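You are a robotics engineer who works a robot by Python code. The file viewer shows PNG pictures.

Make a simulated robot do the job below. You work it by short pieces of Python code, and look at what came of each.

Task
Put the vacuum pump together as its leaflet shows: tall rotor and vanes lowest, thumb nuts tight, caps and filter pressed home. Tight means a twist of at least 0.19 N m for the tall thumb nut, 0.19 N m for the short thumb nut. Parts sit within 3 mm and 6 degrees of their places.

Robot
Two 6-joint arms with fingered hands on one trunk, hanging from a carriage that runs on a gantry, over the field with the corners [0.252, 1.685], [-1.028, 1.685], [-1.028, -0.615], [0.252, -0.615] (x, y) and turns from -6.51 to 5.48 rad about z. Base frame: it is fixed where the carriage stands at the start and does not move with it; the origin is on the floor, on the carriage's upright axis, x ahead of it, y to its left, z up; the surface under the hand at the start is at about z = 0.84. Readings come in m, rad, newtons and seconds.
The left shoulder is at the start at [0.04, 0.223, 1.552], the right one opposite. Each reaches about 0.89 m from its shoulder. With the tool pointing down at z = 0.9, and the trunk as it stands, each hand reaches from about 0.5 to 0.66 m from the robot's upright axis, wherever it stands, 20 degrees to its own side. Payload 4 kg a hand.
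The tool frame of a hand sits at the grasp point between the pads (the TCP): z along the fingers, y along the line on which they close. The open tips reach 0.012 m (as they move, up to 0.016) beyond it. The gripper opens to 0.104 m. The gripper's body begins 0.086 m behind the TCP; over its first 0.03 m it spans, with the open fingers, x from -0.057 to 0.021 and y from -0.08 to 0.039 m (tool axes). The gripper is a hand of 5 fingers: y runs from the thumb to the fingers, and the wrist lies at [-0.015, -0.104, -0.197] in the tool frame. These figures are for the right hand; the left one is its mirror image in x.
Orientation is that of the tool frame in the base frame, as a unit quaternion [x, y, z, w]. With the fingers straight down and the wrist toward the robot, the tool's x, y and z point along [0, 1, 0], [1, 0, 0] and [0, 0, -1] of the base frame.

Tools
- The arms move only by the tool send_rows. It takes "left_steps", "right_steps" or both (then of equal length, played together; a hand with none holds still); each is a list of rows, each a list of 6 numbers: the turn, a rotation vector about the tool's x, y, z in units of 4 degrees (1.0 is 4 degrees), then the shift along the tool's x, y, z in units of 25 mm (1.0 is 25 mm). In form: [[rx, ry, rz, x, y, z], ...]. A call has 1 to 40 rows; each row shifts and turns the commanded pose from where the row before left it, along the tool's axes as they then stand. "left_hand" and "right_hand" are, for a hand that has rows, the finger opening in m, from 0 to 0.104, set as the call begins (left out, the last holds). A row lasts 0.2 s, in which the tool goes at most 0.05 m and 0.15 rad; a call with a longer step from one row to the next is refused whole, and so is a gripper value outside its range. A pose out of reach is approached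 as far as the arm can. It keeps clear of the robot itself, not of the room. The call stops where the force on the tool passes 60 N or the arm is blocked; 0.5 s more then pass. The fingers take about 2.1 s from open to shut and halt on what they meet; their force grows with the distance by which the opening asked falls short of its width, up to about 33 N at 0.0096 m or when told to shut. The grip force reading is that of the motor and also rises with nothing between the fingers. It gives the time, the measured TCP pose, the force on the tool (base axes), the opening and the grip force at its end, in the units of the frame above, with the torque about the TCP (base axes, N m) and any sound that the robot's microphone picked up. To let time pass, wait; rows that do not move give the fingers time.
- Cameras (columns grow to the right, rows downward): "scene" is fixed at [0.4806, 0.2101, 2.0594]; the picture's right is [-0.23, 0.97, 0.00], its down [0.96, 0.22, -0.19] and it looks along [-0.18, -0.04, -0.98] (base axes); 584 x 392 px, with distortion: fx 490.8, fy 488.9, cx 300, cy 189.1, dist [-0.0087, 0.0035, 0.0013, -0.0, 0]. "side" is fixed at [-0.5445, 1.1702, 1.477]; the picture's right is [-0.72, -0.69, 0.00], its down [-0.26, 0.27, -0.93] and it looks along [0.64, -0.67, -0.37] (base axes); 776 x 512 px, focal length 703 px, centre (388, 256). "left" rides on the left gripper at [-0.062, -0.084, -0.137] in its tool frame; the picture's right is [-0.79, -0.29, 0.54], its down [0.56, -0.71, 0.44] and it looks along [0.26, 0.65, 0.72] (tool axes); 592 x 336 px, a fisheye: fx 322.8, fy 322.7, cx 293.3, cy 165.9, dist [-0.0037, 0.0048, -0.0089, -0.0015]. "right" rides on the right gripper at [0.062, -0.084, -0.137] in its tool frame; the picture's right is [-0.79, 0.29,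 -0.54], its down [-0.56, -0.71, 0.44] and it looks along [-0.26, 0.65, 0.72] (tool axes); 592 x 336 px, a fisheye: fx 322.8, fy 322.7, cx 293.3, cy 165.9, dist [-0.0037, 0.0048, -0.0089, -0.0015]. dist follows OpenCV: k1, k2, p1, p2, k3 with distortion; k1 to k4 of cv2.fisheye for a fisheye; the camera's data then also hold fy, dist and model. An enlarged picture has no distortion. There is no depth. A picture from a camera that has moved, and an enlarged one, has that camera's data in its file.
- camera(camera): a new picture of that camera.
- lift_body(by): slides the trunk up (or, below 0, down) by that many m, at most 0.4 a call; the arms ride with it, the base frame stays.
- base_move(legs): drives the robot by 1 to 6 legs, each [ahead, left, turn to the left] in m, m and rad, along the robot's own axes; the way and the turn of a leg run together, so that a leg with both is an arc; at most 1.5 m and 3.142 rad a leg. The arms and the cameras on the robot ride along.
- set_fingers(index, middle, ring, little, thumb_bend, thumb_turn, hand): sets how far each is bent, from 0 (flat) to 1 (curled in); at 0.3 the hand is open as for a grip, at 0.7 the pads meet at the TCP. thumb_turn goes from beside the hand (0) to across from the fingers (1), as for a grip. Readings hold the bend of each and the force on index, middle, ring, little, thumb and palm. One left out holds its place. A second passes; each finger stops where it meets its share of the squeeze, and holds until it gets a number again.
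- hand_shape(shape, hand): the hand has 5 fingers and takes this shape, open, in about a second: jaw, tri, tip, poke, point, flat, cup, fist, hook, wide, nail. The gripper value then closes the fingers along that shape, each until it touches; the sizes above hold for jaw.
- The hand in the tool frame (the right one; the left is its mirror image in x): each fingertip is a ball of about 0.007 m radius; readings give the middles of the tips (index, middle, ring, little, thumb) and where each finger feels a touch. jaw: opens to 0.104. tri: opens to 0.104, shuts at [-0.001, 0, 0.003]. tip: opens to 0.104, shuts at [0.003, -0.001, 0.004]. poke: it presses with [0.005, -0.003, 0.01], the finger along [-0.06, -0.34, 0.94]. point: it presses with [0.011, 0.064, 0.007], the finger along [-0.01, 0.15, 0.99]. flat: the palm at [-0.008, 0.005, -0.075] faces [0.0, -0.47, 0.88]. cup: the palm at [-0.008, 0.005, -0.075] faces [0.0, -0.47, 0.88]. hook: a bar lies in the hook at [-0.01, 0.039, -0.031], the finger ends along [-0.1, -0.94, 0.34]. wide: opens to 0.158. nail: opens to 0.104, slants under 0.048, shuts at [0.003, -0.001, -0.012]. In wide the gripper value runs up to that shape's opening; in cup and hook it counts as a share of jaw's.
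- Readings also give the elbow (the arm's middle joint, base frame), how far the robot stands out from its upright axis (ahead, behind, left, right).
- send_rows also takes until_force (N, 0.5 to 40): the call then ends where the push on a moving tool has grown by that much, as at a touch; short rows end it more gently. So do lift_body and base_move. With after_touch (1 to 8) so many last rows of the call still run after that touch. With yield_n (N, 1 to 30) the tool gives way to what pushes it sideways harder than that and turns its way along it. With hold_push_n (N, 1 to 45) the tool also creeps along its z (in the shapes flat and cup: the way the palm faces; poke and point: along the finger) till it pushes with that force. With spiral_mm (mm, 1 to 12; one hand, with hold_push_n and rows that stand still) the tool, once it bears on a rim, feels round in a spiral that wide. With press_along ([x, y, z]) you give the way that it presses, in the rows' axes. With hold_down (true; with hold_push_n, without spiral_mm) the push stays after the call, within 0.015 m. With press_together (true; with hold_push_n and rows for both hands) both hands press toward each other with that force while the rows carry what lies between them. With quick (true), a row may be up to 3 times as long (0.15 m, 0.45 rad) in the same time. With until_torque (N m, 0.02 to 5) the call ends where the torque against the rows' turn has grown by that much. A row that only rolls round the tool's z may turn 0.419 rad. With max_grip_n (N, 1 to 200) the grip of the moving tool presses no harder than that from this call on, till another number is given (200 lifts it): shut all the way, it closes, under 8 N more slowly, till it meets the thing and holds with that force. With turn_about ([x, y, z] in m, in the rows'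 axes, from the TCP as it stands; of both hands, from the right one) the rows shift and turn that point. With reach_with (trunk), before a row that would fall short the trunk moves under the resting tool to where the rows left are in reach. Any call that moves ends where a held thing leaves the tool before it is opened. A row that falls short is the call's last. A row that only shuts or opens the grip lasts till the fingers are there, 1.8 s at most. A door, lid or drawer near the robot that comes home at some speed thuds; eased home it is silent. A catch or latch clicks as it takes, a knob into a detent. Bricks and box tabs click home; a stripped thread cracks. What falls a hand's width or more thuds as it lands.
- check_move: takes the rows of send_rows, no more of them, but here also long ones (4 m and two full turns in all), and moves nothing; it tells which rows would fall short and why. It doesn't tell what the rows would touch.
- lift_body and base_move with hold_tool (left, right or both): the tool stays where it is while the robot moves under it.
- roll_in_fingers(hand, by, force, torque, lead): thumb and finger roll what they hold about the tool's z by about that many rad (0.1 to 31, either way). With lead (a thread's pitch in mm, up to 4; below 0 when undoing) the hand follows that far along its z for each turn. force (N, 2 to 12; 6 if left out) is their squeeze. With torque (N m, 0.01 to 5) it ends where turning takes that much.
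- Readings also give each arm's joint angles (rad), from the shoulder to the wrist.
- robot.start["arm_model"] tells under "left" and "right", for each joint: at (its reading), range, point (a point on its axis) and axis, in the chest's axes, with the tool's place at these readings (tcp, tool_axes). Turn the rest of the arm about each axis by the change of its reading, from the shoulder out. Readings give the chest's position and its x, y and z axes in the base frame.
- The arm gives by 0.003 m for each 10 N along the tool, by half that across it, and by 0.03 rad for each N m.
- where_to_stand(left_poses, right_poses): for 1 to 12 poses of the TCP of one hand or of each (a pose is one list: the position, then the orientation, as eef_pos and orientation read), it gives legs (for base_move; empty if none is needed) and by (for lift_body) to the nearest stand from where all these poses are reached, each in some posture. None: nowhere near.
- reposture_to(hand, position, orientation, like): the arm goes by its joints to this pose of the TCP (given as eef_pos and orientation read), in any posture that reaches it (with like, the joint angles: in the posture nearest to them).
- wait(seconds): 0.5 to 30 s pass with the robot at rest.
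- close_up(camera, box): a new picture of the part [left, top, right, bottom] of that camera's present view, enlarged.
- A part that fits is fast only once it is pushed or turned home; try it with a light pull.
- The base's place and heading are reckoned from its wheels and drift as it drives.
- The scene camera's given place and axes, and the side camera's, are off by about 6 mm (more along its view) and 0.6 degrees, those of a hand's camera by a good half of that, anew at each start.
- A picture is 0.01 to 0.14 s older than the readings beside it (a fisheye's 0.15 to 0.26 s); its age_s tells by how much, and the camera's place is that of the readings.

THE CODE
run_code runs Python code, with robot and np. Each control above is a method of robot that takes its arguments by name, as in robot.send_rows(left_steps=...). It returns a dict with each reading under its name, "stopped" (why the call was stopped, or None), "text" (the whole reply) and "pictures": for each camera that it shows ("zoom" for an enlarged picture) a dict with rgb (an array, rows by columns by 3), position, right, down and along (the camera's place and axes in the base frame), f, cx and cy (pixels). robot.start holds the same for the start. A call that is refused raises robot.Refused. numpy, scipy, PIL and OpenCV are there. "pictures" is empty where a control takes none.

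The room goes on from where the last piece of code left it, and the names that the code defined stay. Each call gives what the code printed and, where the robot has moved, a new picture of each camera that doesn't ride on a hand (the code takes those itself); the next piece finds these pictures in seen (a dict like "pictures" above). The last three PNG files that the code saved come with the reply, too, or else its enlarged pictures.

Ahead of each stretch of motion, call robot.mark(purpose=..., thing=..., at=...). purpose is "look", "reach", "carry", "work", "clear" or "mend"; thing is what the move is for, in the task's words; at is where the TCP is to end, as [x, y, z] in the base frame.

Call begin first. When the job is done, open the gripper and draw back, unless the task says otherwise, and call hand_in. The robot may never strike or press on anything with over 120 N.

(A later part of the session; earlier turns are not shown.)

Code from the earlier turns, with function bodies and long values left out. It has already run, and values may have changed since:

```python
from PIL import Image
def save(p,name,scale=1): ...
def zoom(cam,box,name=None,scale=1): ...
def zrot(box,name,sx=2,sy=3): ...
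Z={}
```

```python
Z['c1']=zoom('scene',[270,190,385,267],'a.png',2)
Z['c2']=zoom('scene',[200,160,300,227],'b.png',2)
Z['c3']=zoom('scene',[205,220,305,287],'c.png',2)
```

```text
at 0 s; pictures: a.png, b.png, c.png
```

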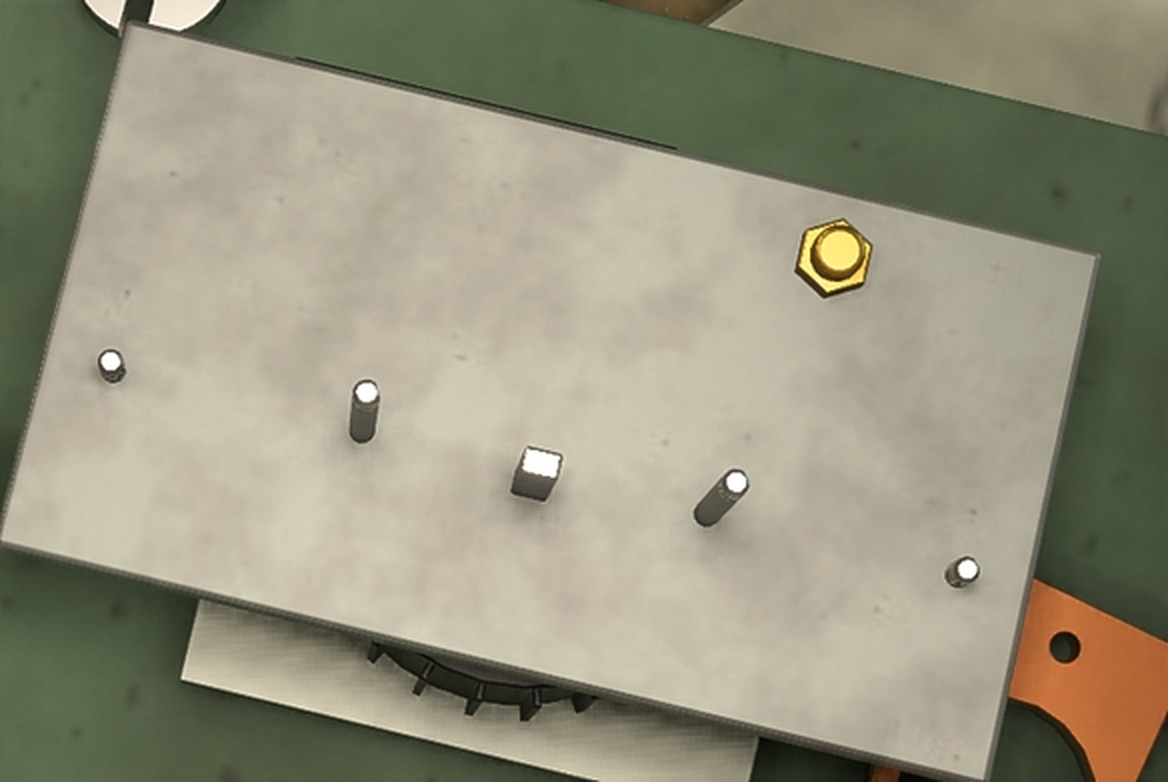

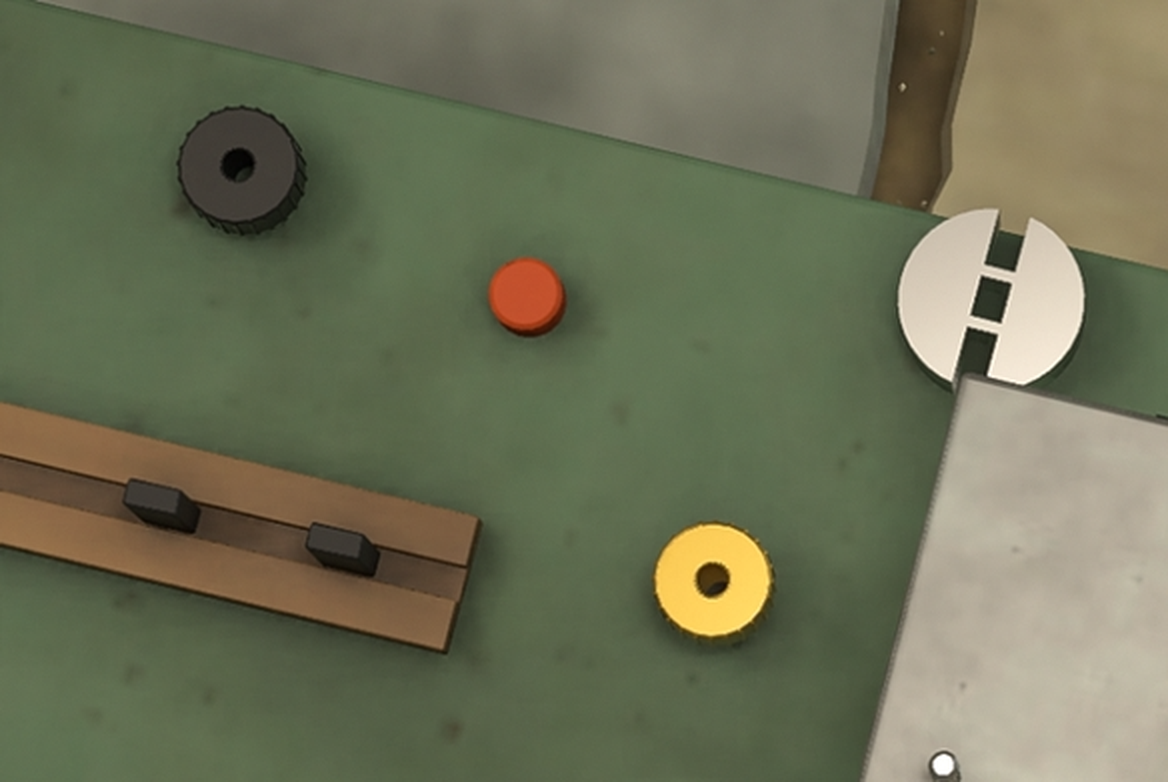

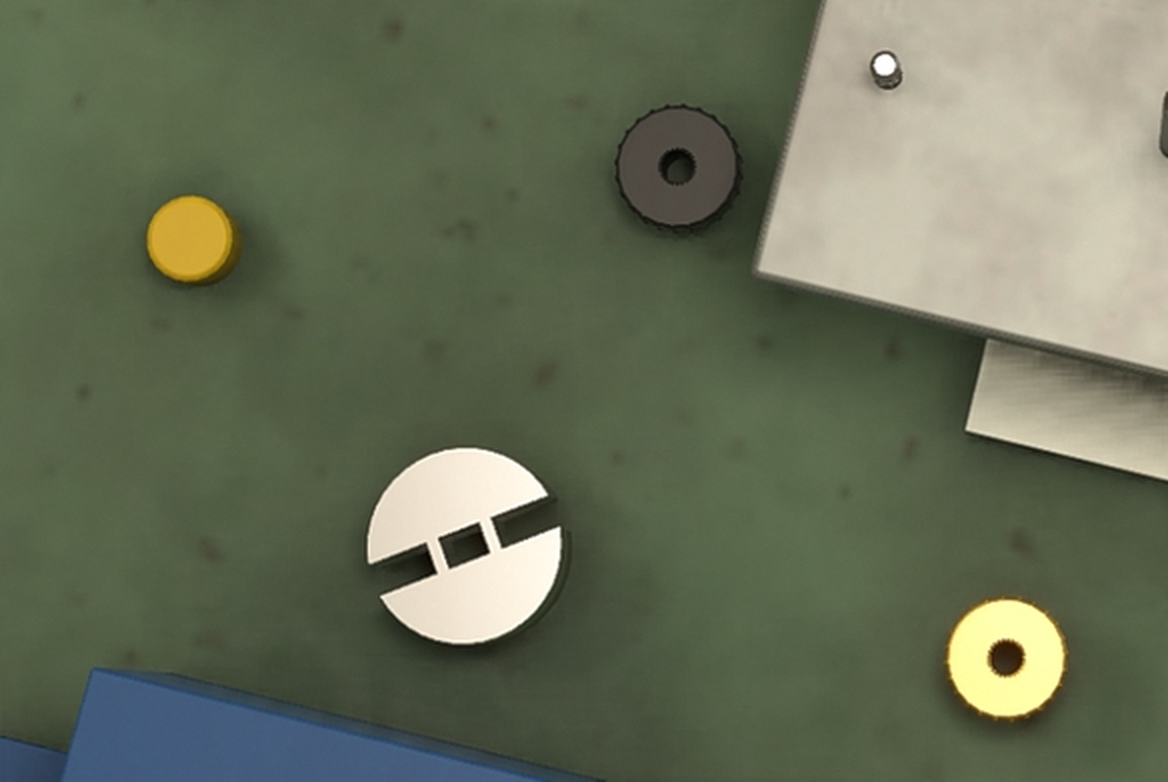

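```python
lib = r'''
import numpy as np, cv2
from PIL import Image, ImageDraw
from scipy.spatial.transform import Rotation as Rot
from scipy.optimize import least_squares
np.set_printoptions(precision=4,suppress=True,linewidth=160)
def camR(p): 
    M=np.array([p['right'],p['down'],p['along']],float).T
    U,S,Vt=np.linalg.svd(M); return U@Vt
def unproj(p,u,v):
    f=p['f']; fy=p.get('fy',f)
    x=(u-p['cx'])/f; y=(v-p['cy'])/fy
    m=p.get('model')
    if m=='fisheye':
        k=p['dist']; td=np.hypot(x,y); t=td
        for _ in range(20): t=td/(1+k[0]*t**2+k[1]*t**4+k[2]*t**6+k[3]*t**8)
        s=np.sin(t)/max(td,1e-12); return np.array([x*s,y*s,np.cos(t)])
    if 'dist' in p and p['dist'] is not None and len(p['dist'])==5:
        q=cv2.undistortPoints(np.array([[[x,y]]],float),np.eye(3),np.array(p['dist'],float))[0,0]; x,y=q
    d=np.array([x,y,1.]); return d/np.linalg.norm(d)
def projc(p,c):
    c=np.asarray(c,float); f=p['f']; fy=p.get('fy',f)
    if p.get('model')=='fisheye':
        k=p['dist']; r=np.hypot(c[...,0],c[...,1]); t=np.arctan2(r,c[...,2]); td=t*(1+k[0]*t**2+k[1]*t**4+k[2]*t**6+k[3]*t**8)
        s=td/np.maximum(r,1e-12); x=c[...,0]*s; y=c[...,1]*s
    else:
        x=c[...,0]/c[...,2]; y=c[...,1]/c[...,2]
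        if 'dist' in p and p['dist'] is not None and len(p['dist'])==5:
            k1,k2,p1,p2,k3=p['dist']; r2=x*x+y*y; g=1+k1*r2+k2*r2**2+k3*r2**3
            x,y=x*g+2*p1*x*y+p2*(r2+2*x*x), y*g+p1*(r2+2*y*y)+2*p2*x*y
    return np.stack([x*f+p['cx'],y*fy+p['cy']],-1)
CORR={}  # cam -> 6 vector: rotvec, shift in the camera's own axes
def campose(p,corr=None):
    R=camR(p); o=np.array(p['position'],float)
    c=(CORR if corr is None else corr).get(p.get('cam'))
    if c is not None:
        o=o+R@c[3:6]; R=R@Rot.from_rotvec(c[:3]).as_matrix()
    return o,R
def ray(p,u,v,s=1,corr=None):
    o,R=campose(p,corr); return o,R@unproj(p,(u+.5)/s-.5,(v+.5)/s-.5)
def proj(p,P,s=1,corr=None):
    o,R=campose(p,corr); return (projc(p,(np.asarray(P,float)-o)@R)+.5)*s-.5
def atz(p,u,v,z,s=1):
    o,d=ray(p,u,v,s); return o+d*(z-o[2])/d[2]
def tri(rays):
    A=np.zeros((3,3)); b=np.zeros(3)
    for o,d in rays:
        M=np.eye(3)-np.outer(d,d); A+=M; b+=M@o
    P=np.linalg.solve(A,b)
    return P,[round(1000*np.linalg.norm(np.cross(P-o,d)),2) for o,d in rays]
'''
open('lib1.py','w').write(lib); exec(lib)
for k in Z: Z[k]['cam']='side' if k[0]=='s' else 'scene'
def zoom(cam,box,name=None,scale=1):
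    r=robot.close_up(camera=cam,box=[int(b) for b in box]); p=r['pictures']['zoom']; p['cam']=cam
    if name: save(p,name,scale)
    return p
pts={'tallL':((411,250),(736,481)),'tallLb':((412,583),(706,515)),'shaft':((530,318),(542,463)),'shaftb':((530,528),(531,487)),
'tallR':((664,163),(366,391)),'tallRb':((661,486),(363,430)),'shortL':((219,588),(967,569)),'shortR':((831,351),(111,361)),'inlet':((572,607),(840,250)),
'cLB':((27,627),(990,779)),'cRF':((1135,493),(130,22)),'cRB':((738,358),(0,541))}
for k,(a,b) in pts.items():
    print(k,*tri([ray(Z['s1'],*a,1.5),ray(Z['c1'],*b,2)]))
print({k:v for k,v in Z['c1'].items() if k!='rgb'})
print({k:v for k,v in robot.start['pictures']['scene'].items() if k!='rgb'})
```

```text
tallL [0.3653 0.276  1.0137] [np.float64(0.14), np.float64(0.14)]
tallLb [0.3658 0.2761 0.9355] [np.float64(0.03), np.float64(0.03)]
shaft [0.3681 0.2362 0.9865] [np.float64(0.0), np.float64(0.0)]
shaftb [0.3686 0.2361 0.9359] [np.float64(0.15), np.float64(0.15)]
tallR [0.3648 0.1962 1.0138] [np.float64(0.23), np.float64(0.23)]
tallRb [0.3649 0.1965 0.9356] [np.float64(0.2), np.float64(0.2)]
shortL [0.3659 0.334  0.952 ] [np.float64(0.2), np.float64(0.2)]
shortR [0.3646 0.1385 0.9529] [np.float64(0.42), np.float64(0.42)]
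inlet [0.3025 0.2914 0.9533] [np.float64(0.39), np.float64(0.39)]
cLB [0.409  0.3506 0.9351] [np.float64(0.15), np.float64(0.15)]
cRF [0.2853 0.123  0.9349] [np.float64(0.16), np.float64(0.16)]
cRB [0.4082 0.1226 0.9352] [np.float64(0.59), np.float64(0.59)]
{'position': array([0.4806, 0.2101, 2.0594]), 'right': array([-0.2275,  0.9738,  0.    ]), 'down': array([ 0.9561,  0.2234, -0.1897]), 'along': array([-0.1847, -0.0432, -0.9819]), 'f': 2483.8, 'cx': 152.6, 'cy': -4.4, 'age_s': 0.089, 'cam': 'scene'}
{'position': array([0.4806, 0.2101, 2.0594]), 'right': array([-0.2275,  0.9738,  0.    ]), 'down': array([ 0.9561,  0.2234, -0.1897]), 'along': array([-0.1847, -0.0432, -0.9819]), 'f': 490.8, 'cx': 300.0, 'cy': 189.1, 'fy': 488.9, 'dist': array([-0.0087,  0.0035,  0.0013, -0.    ,  0.    ]), 'model': 'radial', 'age_s': 0.089}
at 0 s; pictures: none, as the robot has not moved
```

```python
Z['c4']=zoom('scene',[385,200,500,277],'a.png',2)
Z['c5']=zoom('scene',[105,185,205,252],'b.png',2)
Z['c6']=zoom('scene',[188,265,295,337],'c.png',2)
```

```text
at 0 s; pictures: a.png, b.png, c.png
```

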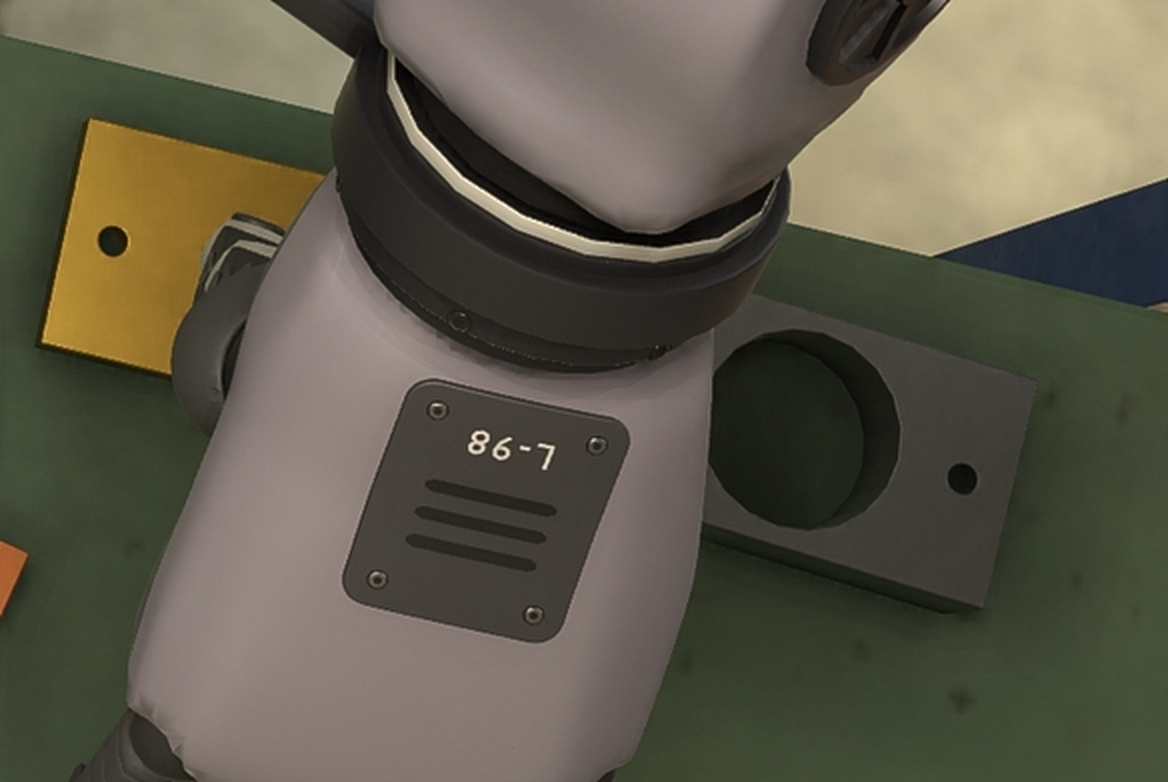

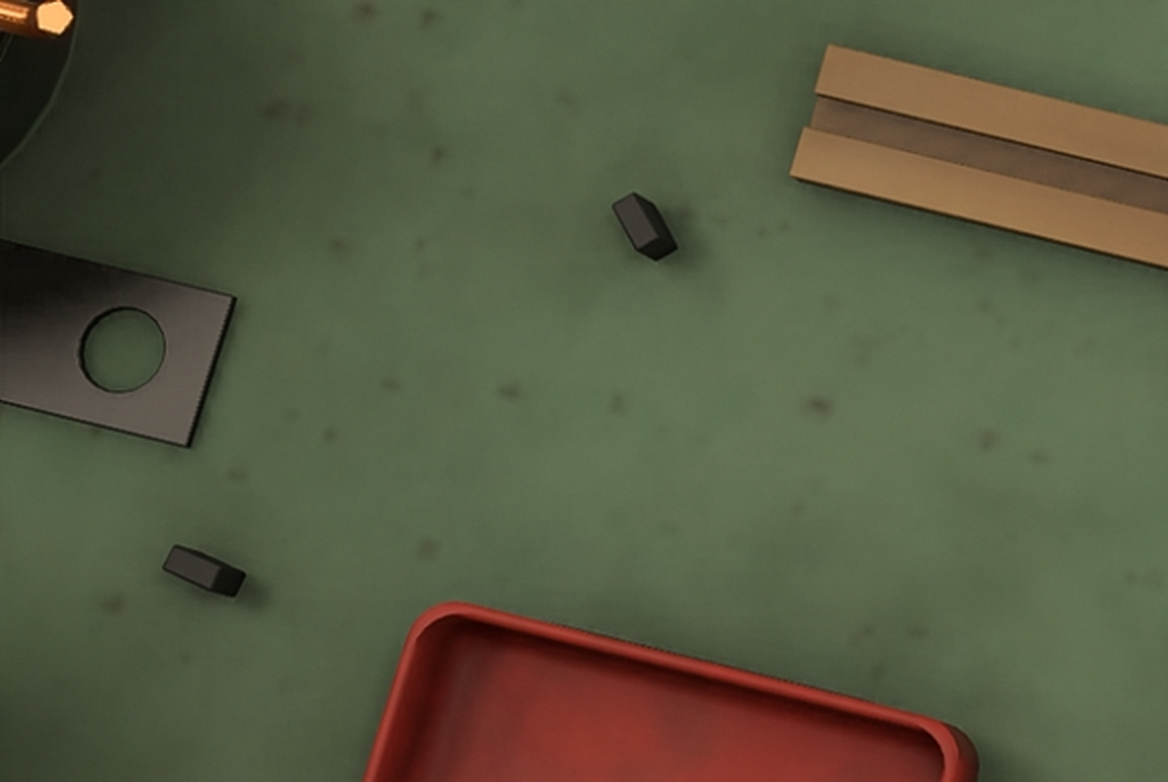

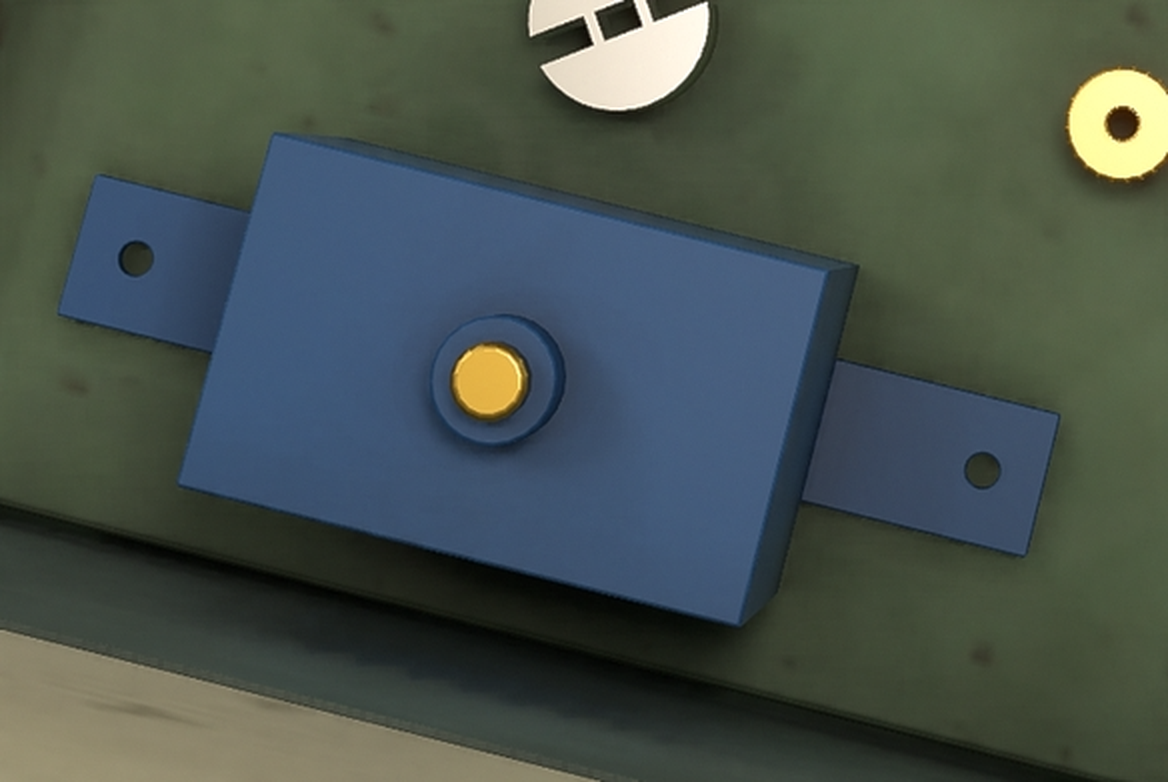

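```python
Z['c7']=zoom('scene',[320,235,420,302],'a.png',2)
Z['c8']=zoom('scene',[405,270,505,337],'b.png',2)
Z['s4']=zoom('side',[440,210,570,296],'c.png',1.5)
```

```text
at 0 s; pictures: a.png, b.png, c.png
```

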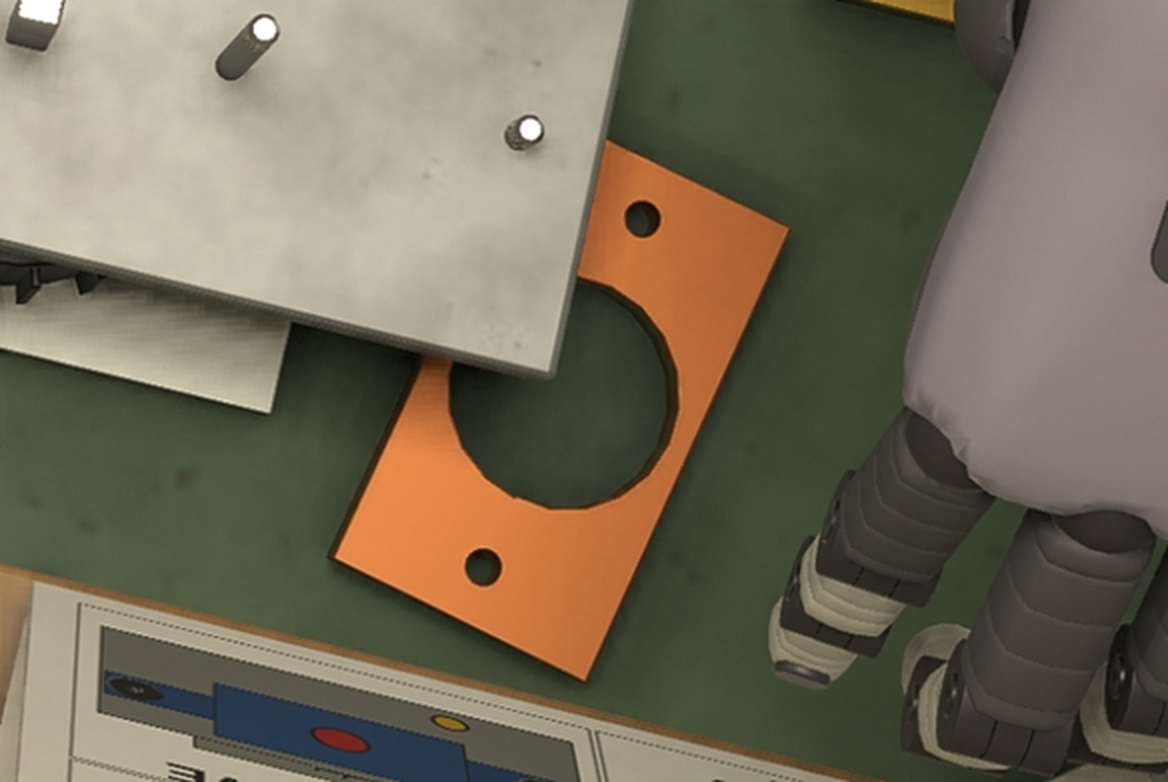

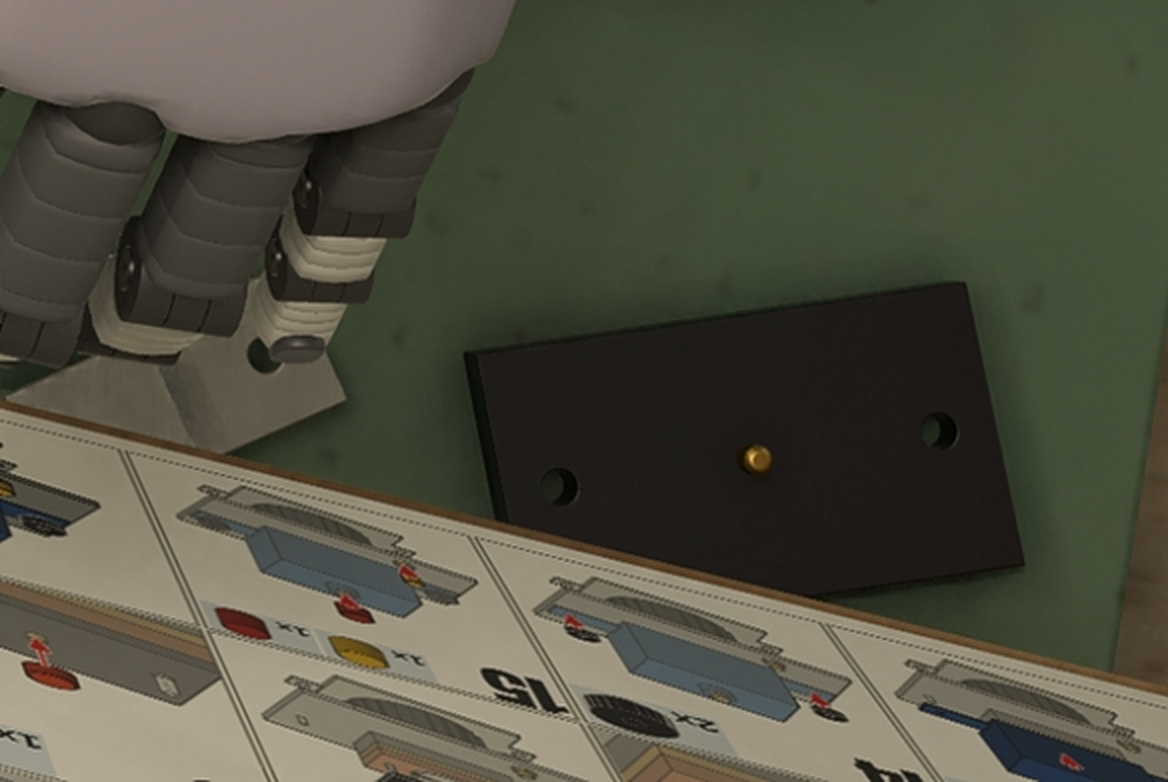

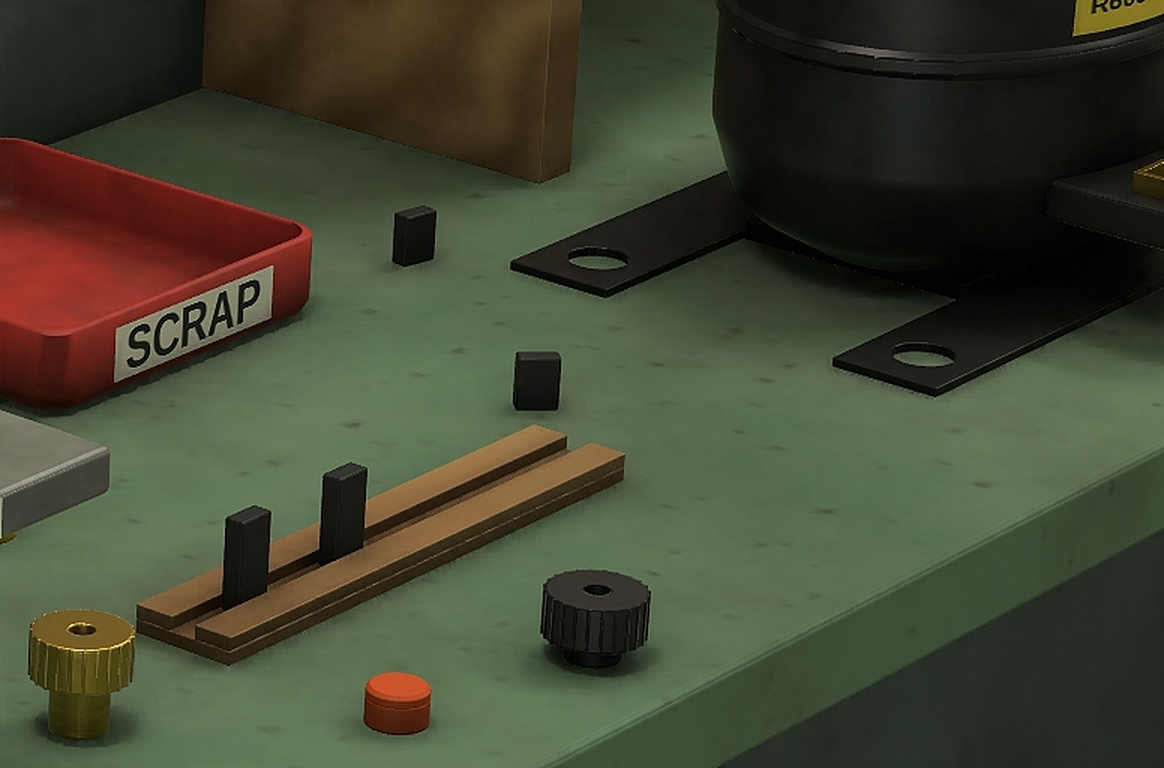

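```python
Z['l1']=zoom('left',[430,175,592,336],'a.png',2)
Z['l2']=zoom('left',[460,35,592,195],'b.png',2)
Z['r1']=zoom('right',[0,0,220,210],'c.png',2)
for k in ['l1','l2','r1']: print({a:v for a,v in Z[k].items() if a!='rgb'},Z[k]['rgb'].shape)
```

```text
{'position': array([0.3083, 0.3179, 1.3268]), 'right': array([-0.2889, -0.7885, -0.5428]), 'down': array([-0.7072,  0.558 , -0.4341]), 'along': array([ 0.6452,  0.2585, -0.719 ]), 'f': 502.5, 'cx': -226.9, 'cy': 55.1, 'age_s': 0.239, 'cam': 'left'} (592, 592, 3)
{'position': array([0.3083, 0.3179, 1.3268]), 'right': array([-0.2889, -0.7885, -0.5428]), 'down': array([-0.7072,  0.558 , -0.4341]), 'along': array([ 0.6452,  0.2585, -0.719 ]), 'f': 640.4, 'cx': -365.3, 'cy': 463.4, 'age_s': 0.239, 'cam': 'left'} (592, 592, 3)
{'position': array([ 0.1992, -0.2509,  1.2541]), 'right': array([ 0.2891, -0.7887,  0.5426]), 'down': array([-0.7061, -0.5585, -0.4354]), 'along': array([ 0.6464, -0.2572, -0.7184]), 'f': 451.3, 'cx': 696.9, 'cy': 448.6, 'age_s': 0.194, 'cam': 'right'} (592, 592, 3)
at 0 s; pictures: a.png, b.png, c.png
```

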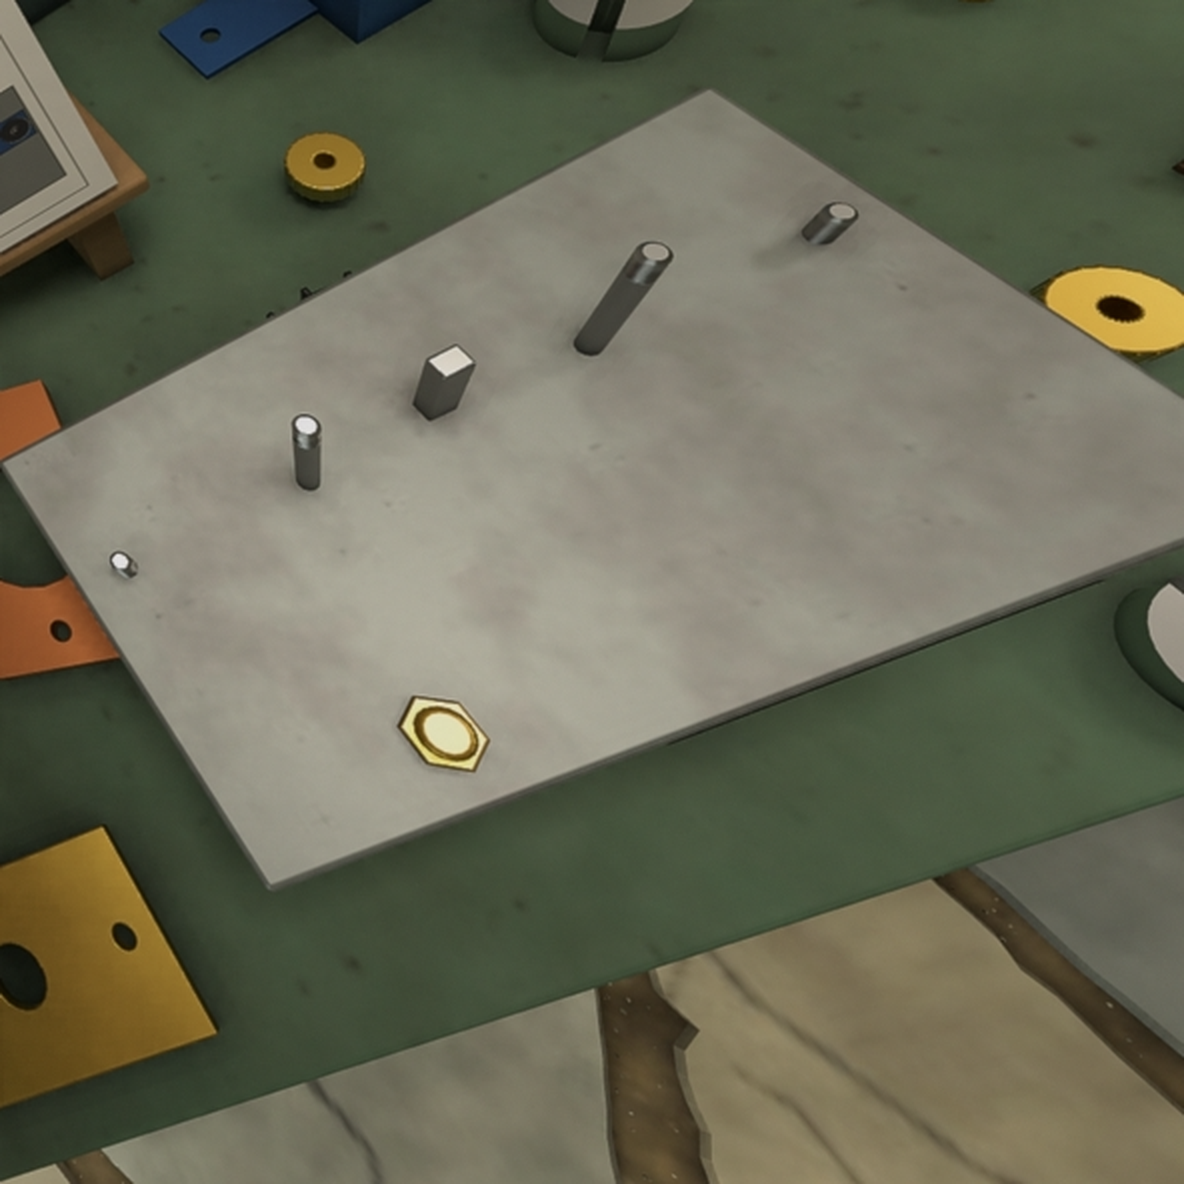

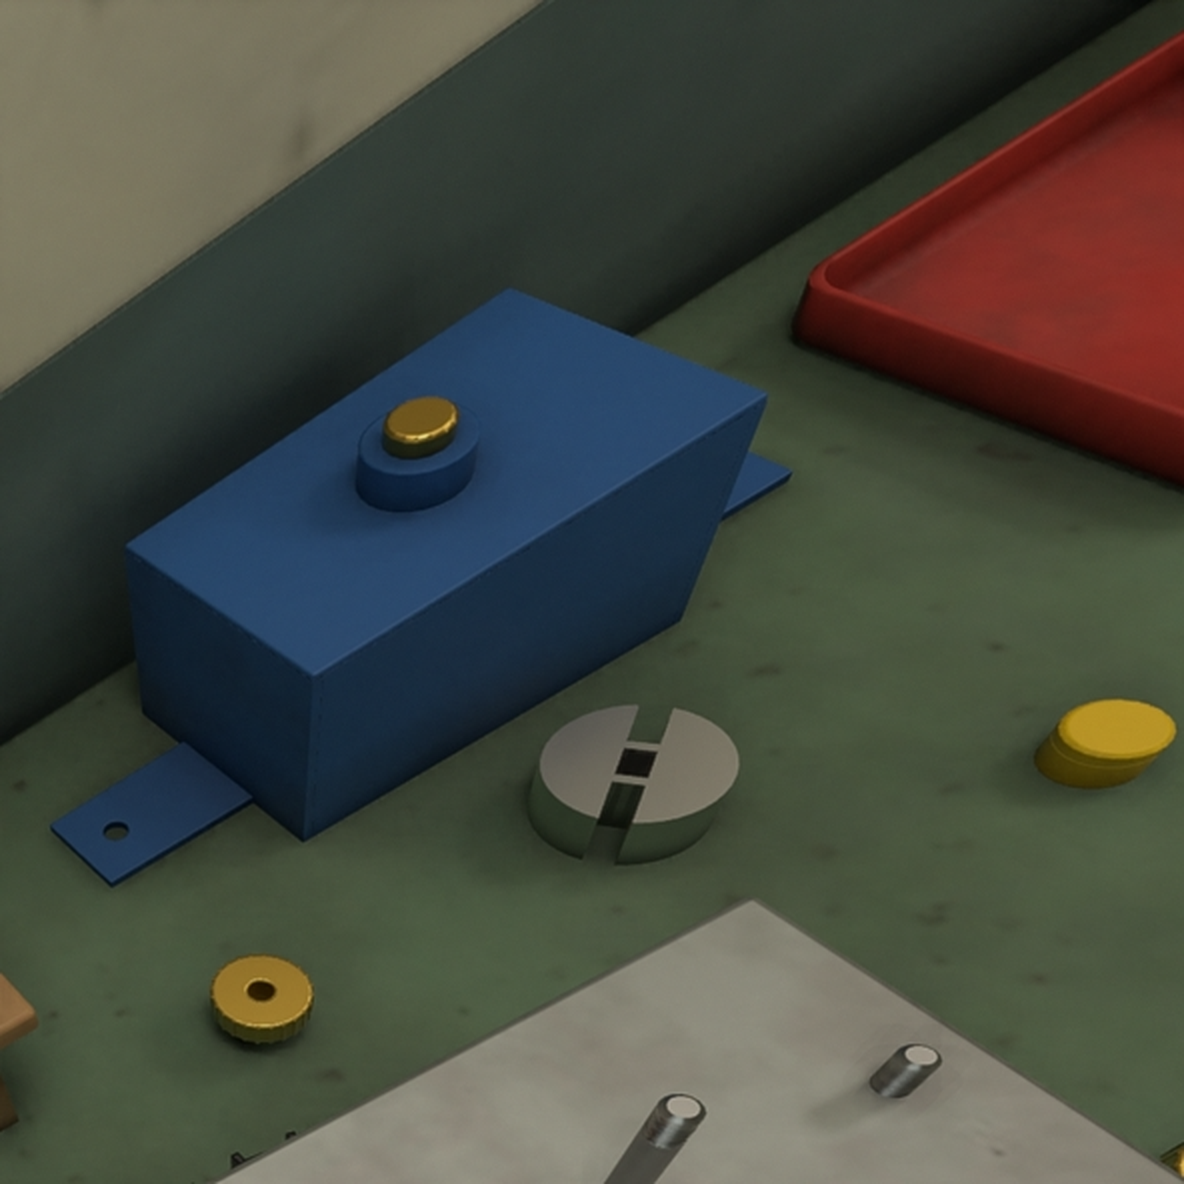

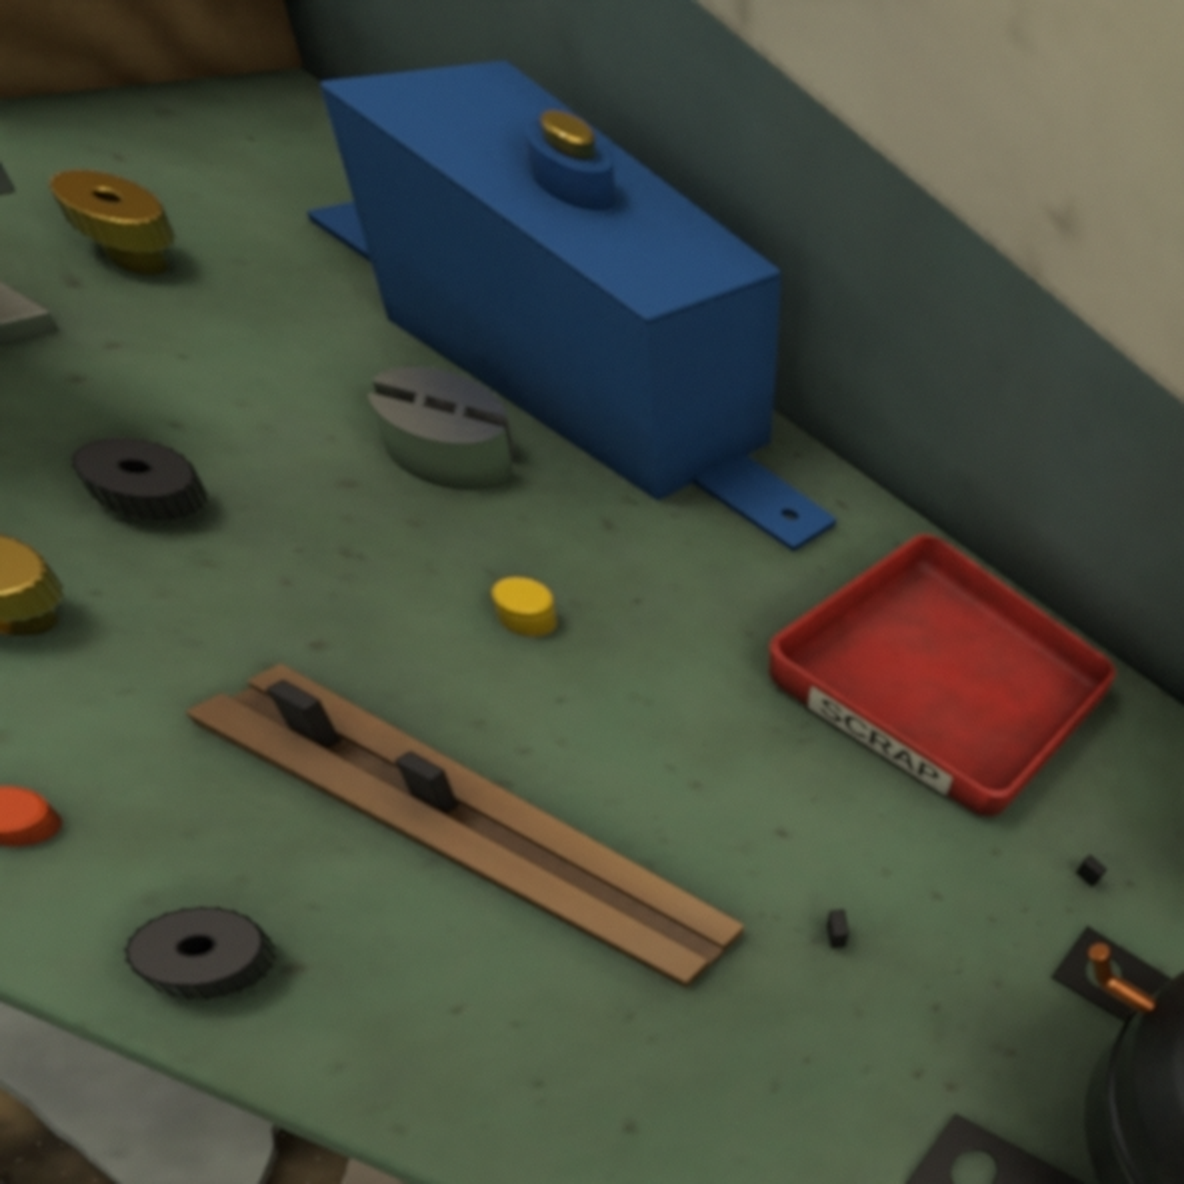

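```python
OBS=[]
def add(pk,s,**kw):
    for n,(u,v) in kw.items(): OBS.append((n,pk,u,v,s))
add('s1',1.5,tallL=(411,250),tallLb=(412,583),shaft=(530,318),tallR=(664,163),tallRb=(661,486),shortL=(219,588),shortR=(831,351),inlet=(572,607),cLB=(27,627),cRF=(1135,493),cRB=(738,358),
    bnip=(459,94),bLB=(195,208),bRB=(520,100),bRF=(718,162),nutS2=(879,661),nutT1=(1108,674))
add('c1',2,tallL=(736,481),tallLb=(706,515),shaft=(542,463),tallR=(366,391),tallRb=(363,430),shortL=(967,569),shortR=(111,361),inlet=(840,250),cLB=(990,779),cRF=(130,22),cRB=(0,541),cLF=(1099,256))
add('l1',2,shortL=(121,563),tallL=(307,426),shaft=(451,360),tallR=(655,252),shortR=(842,212),inlet=(447,734),cLB=(2,464),cRB=(710,90),cLF=(272,888),nutT2=(325,160),nutT1=(1120,308),bhL=(210,36),ohN=(61,630),yhR=(124,936),yBR=(104,826),yFR=(217,1032))
add('l2',2,bnip=(423,418),bLB=(127,547),bLF=(316,675),bRF=(767,396),bRB=(511,289),bhL=(117,830),rotT=(637,763),ycap=(1117,728),nutT2=(261,990))
add('r1',2,bnip=(567,129),bLF=(322,84),bLB=(507,62),bRB=(779,270),bRF=(648,320),bhR=(790,513),nutT2=(106,194),nutS2=(135,466),rotT=(440,404),ycap=(523,594),nutS1=(196,945),vT1=(288,692),vT2=(419,766),vSA=(837,921),vSB=(1090,866),rkBR=(744,930),rkFR=(688,980),rkFL=(189,713))
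add('c2',2,nutS1=(238,164),vcap=(526,294),rotS=(991,299),nutT1=(713,578),vT2=(154,494),vT1=(336,537),rkFL=(479,519),rkBL=(445,651))
add('c3',2,ycap=(190,238),nutS2=(677,166),rotT=(464,546),nutT2=(1006,657))
add('c6',2,bnip=(489,381),bRF=(274,133),bLF=(826,271),bLB=(740,626),bRB=(179,485),bhR=(136,258),bhL=(982,470))
add('c5',2,vSA=(638,219),vSB=(192,566),rkFR=(828,45),rkBR=(791,175))
add('c7',2,ohN=(643,218),ohF=(483,567),oNL=(789,229),oFL=(586,680),oFR=(335,556))
add('c4',2,yhR=(113,241),yFR=(90,120),yBR=(42,344),ghL=(962,479),gFL=(1036,380),gBL=(984,607))
add('c8',2,knip=(758,458),brc1=(346,399),brh1=(264,355))
add('s2',1.5,nutT1=(394,406),nutS2=(165,393),nutS1=(909,366),vcap=(711,463),rotS=(528,590),vT1=(560,290),vT2=(657,247),vSA=(851,132),rkBR=(848,202),rkFR=(937,230),rkFL=(543,413),rkBL=(449,383))
add('s4',1.5,vSB=(415,210))
add('s3',1.5,ohF=(667,192),ohN=(780,280),oFL=(580,202),oFR=(722,162),oNL=(723,316),yhR=(877,421),yBR=(847,379),yFR=(966,440),ghL=(317,616),gBL=(229,594),gFL=(340,673),knip=(13,468),brc1=(222,406),brh1=(277,388),cLF=(996,106))
SAMEZ=[['cLB','cRF','cRB','cLF','tallLb','tallRb'],['tallL','tallR'],['shortL','shortR'],['bLB','bLF','bRB','bRF'],['bhL','bhR'],['nutT1','nutT2'],['nutS1','nutS2'],['vSA','vSB'],['vT1','vT2'],['ohF','ohN','oFL','oFR','oNL'],['yhR','yBR','yFR'],['ghL','gBL','gFL'],['rkBR','rkFR','rkFL','rkBL']]
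VERT=[('tallL','tallLb'),('tallR','tallRb')]
FIX={}   # known points: name -> (xyz, sigma)
def bundle(verbose=True):
    names=sorted({o[0] for o in OBS}); cams=['scene','side','left','right']
    P0=[]
    for n in names:
        rs=[ray(Z[o[1]],o[2],o[3],o[4]) for o in OBS if o[0]==n]
        P0.append(FIX[n][0] if n in FIX else tri(rs)[0])
    idx={n:i for i,n in enumerate(names)}
    groups=sorted({Z[o[1]].get('grp') for o in OBS if Z[o[1]].get('grp')}); gi={g:i for i,g in enumerate(groups)}
    ng=len(groups)
    x0=np.concatenate([np.concatenate([CORR.get(c,np.zeros(6)) for c in cams]),np.zeros(6*ng),np.ravel(P0)])
    dirs=[unproj(Z[o[1]],(o[2]+.5)/o[4]-.5,(o[3]+.5)/o[4]-.5) for o in OBS]
    base={k:(np.array(Z[k]['position'],float),camR(Z[k])) for k in {o[1] for o in OBS}}
    def res(x,full=False):
        corr={c:x[6*i:6*i+6] for i,c in enumerate(cams)}; G=x[24:24+6*ng].reshape(-1,6); P=x[24+6*ng:].reshape(-1,3)
        poses={}
        for k,(o,R) in base.items():
            c=corr[Z[k]['cam']]
            if Z[k].get('grp'): c=c+G[gi[Z[k]['grp']]]
            poses[k]=(o+R@c[3:],R@Rot.from_rotvec(c[:3]).as_matrix())
        out=[];errs=[]
        for ob,d in zip(OBS,dirs):
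            o,R=poses[ob[1]]; c=(P[idx[ob[0]]]-o)@R; dist=np.linalg.norm(c)
            e=np.cross(c,d); errs.append(np.linalg.norm(e)); out.extend(e/(0.0003 if Z[ob[1]]['cam']!='right' else 0.0005))
        for i,c in enumerate(cams):
            s=1 if i<2 else .55
            out.extend(corr[c][:3]/(0.006*s)); out.extend(corr[c][3:]/(np.array([0.0035,0.0035,0.006])*s))
        for g in G: out.extend(g[:3]/0.0012); out.extend(g[3:]/0.0003)
        for g in SAMEZ:
            zs=np.array([P[idx[n],2] for n in g if n in idx]); out.extend((zs-zs.mean())/0.0003)
        for a,b in VERT: out.extend((P[idx[a],:2]-P[idx[b],:2])/0.0003)
        for n,(q,s) in FIX.items():
            if n in idx: out.extend((P[idx[n]]-q)/s)
        return (corr,P,errs) if full else np.array(out)
    sol=least_squares(res,x0,loss='soft_l1',f_scale=2,x_scale=0.001)
    corr,P,errs=res(sol.x,True); CORR.update(corr)
    cov=np.linalg.inv(sol.jac.T@sol.jac); sd=np.sqrt(np.diag(cov))
    if verbose:
        for c in cams: print(c,corr[c],sd[6*cams.index(c):6*cams.index(c)+6])
        print('rms mm',1000*np.sqrt(np.mean(np.square(errs))),[(o[0],o[1],round(1000*e,1)) for o,e in zip(OBS,errs) if e>0.0007])
        i=24+6*ng+3*idx['shaft']; print('shaft sd',sd[i:i+3])
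    return {n:P[idx[n]] for n in names}
PT=bundle()
for n,p in PT.items(): print(n,p)
```

```text
scene [ 0.0013  0.0014 -0.0105  0.0015 -0.0015  0.0028] [0.0017 0.0015 0.0019 0.0019 0.0022 0.0027]
side [-0.0008  0.0004 -0.0033  0.0005  0.0002  0.0005] [0.0013 0.0018 0.0014 0.0026 0.0024 0.0041]
left [ 0.0056 -0.002   0.0064  0.0006  0.0004  0.0026] [0.0018 0.0016 0.0017 0.0015 0.0014 0.002 ]
right [-0.0018  0.0017 -0.0037  0.0011 -0.001  -0.0016] [0.0022 0.0024 0.002  0.0017 0.0017 0.0022]
rms mm 0.34133864349391907 [('bnip', 'r1', np.float64(1.2)), ('bRB', 'r1', np.float64(0.8)), ('vSB', 'r1', np.float64(1.9)), ('rkBR', 'r1', np.float64(1.2)), ('yBR', 'c4', np.float64(0.7)), ('yBR', 's3', np.float64(0.7))]
shaft sd [0.0018 0.0014 0.0022]
bLB [0.5818 0.1395 0.9333]
bLF [0.5089 0.1388 0.9336]
bRB [0.5817 0.0205 0.9337]
bRF [0.5089 0.0203 0.9335]
bhL [0.5451 0.1777 0.8417]
bhR [ 0.5454 -0.0178  0.8418]
bnip [0.5452 0.0798 0.9579]
brc1 [0.4461 0.5429 0.8389]
brh1 [0.4415 0.5245 0.8399]
cLB [0.4035 0.3535 0.9359]
cLF [0.2819 0.3527 0.936 ]
cRB [0.4042 0.1261 0.9358]
cRF [0.282  0.1255 0.9357]
gBL [0.3162 0.6283 0.8628]
gFL [0.2597 0.631  0.863 ]
ghL [0.2877 0.618  0.8631]
inlet [0.2977 0.2941 0.9542]
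knip [0.438  0.6237 0.8526]
nutS1 [ 0.2602 -0.044   0.8545]
nutS2 [0.3815 0.098  0.8544]
nutT1 [0.3246 0.0789 0.8627]
nutT2 [0.4642 0.19   0.8629]
oFL [0.4579 0.3839 0.8523]
oFR [0.4459 0.3281 0.8524]
oNL [0.3574 0.4056 0.8525]
ohF [0.4408 0.3583 0.8526]
ohN [0.3626 0.3753 0.8526]
rkBL [0.3505 0.025  0.8438]
rkBR [ 0.3505 -0.1448  0.8437]
rkFL [0.3213 0.0244 0.844 ]
rkFR [ 0.3217 -0.1448  0.8439]
rotS [0.2501 0.1205 0.8525]
rotT [0.4685 0.0758 0.8625]
shaft [0.3639 0.2391 0.987 ]
shortL [0.3604 0.3371 0.953 ]
shortR [0.3609 0.1415 0.9532]
tallL [0.3607 0.279  1.0141]
tallLb [0.3608 0.2791 0.9361]
tallR [0.3608 0.1993 1.0141]
tallRb [0.3607 0.1994 0.9361]
vSA [ 0.3687 -0.1709  0.8519]
vSB [ 0.462  -0.2405  0.8519]
vT1 [0.3353 0.0004 0.8662]
vT2 [ 0.3355 -0.0397  0.866 ]
vcap [0.2715 0.022  0.8458]
yBR [0.3053 0.3989 0.8465]
yFR [0.2487 0.3995 0.8466]
ycap [0.4204 0.0021 0.8523]
yhR [0.277  0.4112 0.8467]
at 0 s; pictures: none, as the robot has not moved
```

```python
Z['s5']=zoom('side',[245,240,375,326],'a.png',1.5)
Z['s6']=zoom('side',[100,270,280,400],'b.png',1.5)
Z['l3']=zoom('left',[290,170,480,336],'c.png',2)
def vert_len(p,top,uv,s):
    o,d=ray(p,*uv,s); # z where the ray passes the vertical through top
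    t=np.dot(top[:2]-o[:2],d[:2])/np.dot(d[:2],d[:2]); return (o+t*d)
print(vert_len(Z['s3'],PT['gFL'],(343,750),1.5),vert_len(Z['s3'],PT['oNL'],(724,356),1.5),vert_len(Z['s3'],PT['yFR'],(966,467),1.5))
print(vert_len(Z['s4'],PT['vSA'],(537,408),1.5))
```

```text
[0.26   0.6315 0.838 ] [0.3574 0.4056 0.8375] [0.2487 0.3995 0.8368]
[ 0.3682 -0.1712  0.8363]
at 0 s; pictures: a.png, b.png, c.png
```

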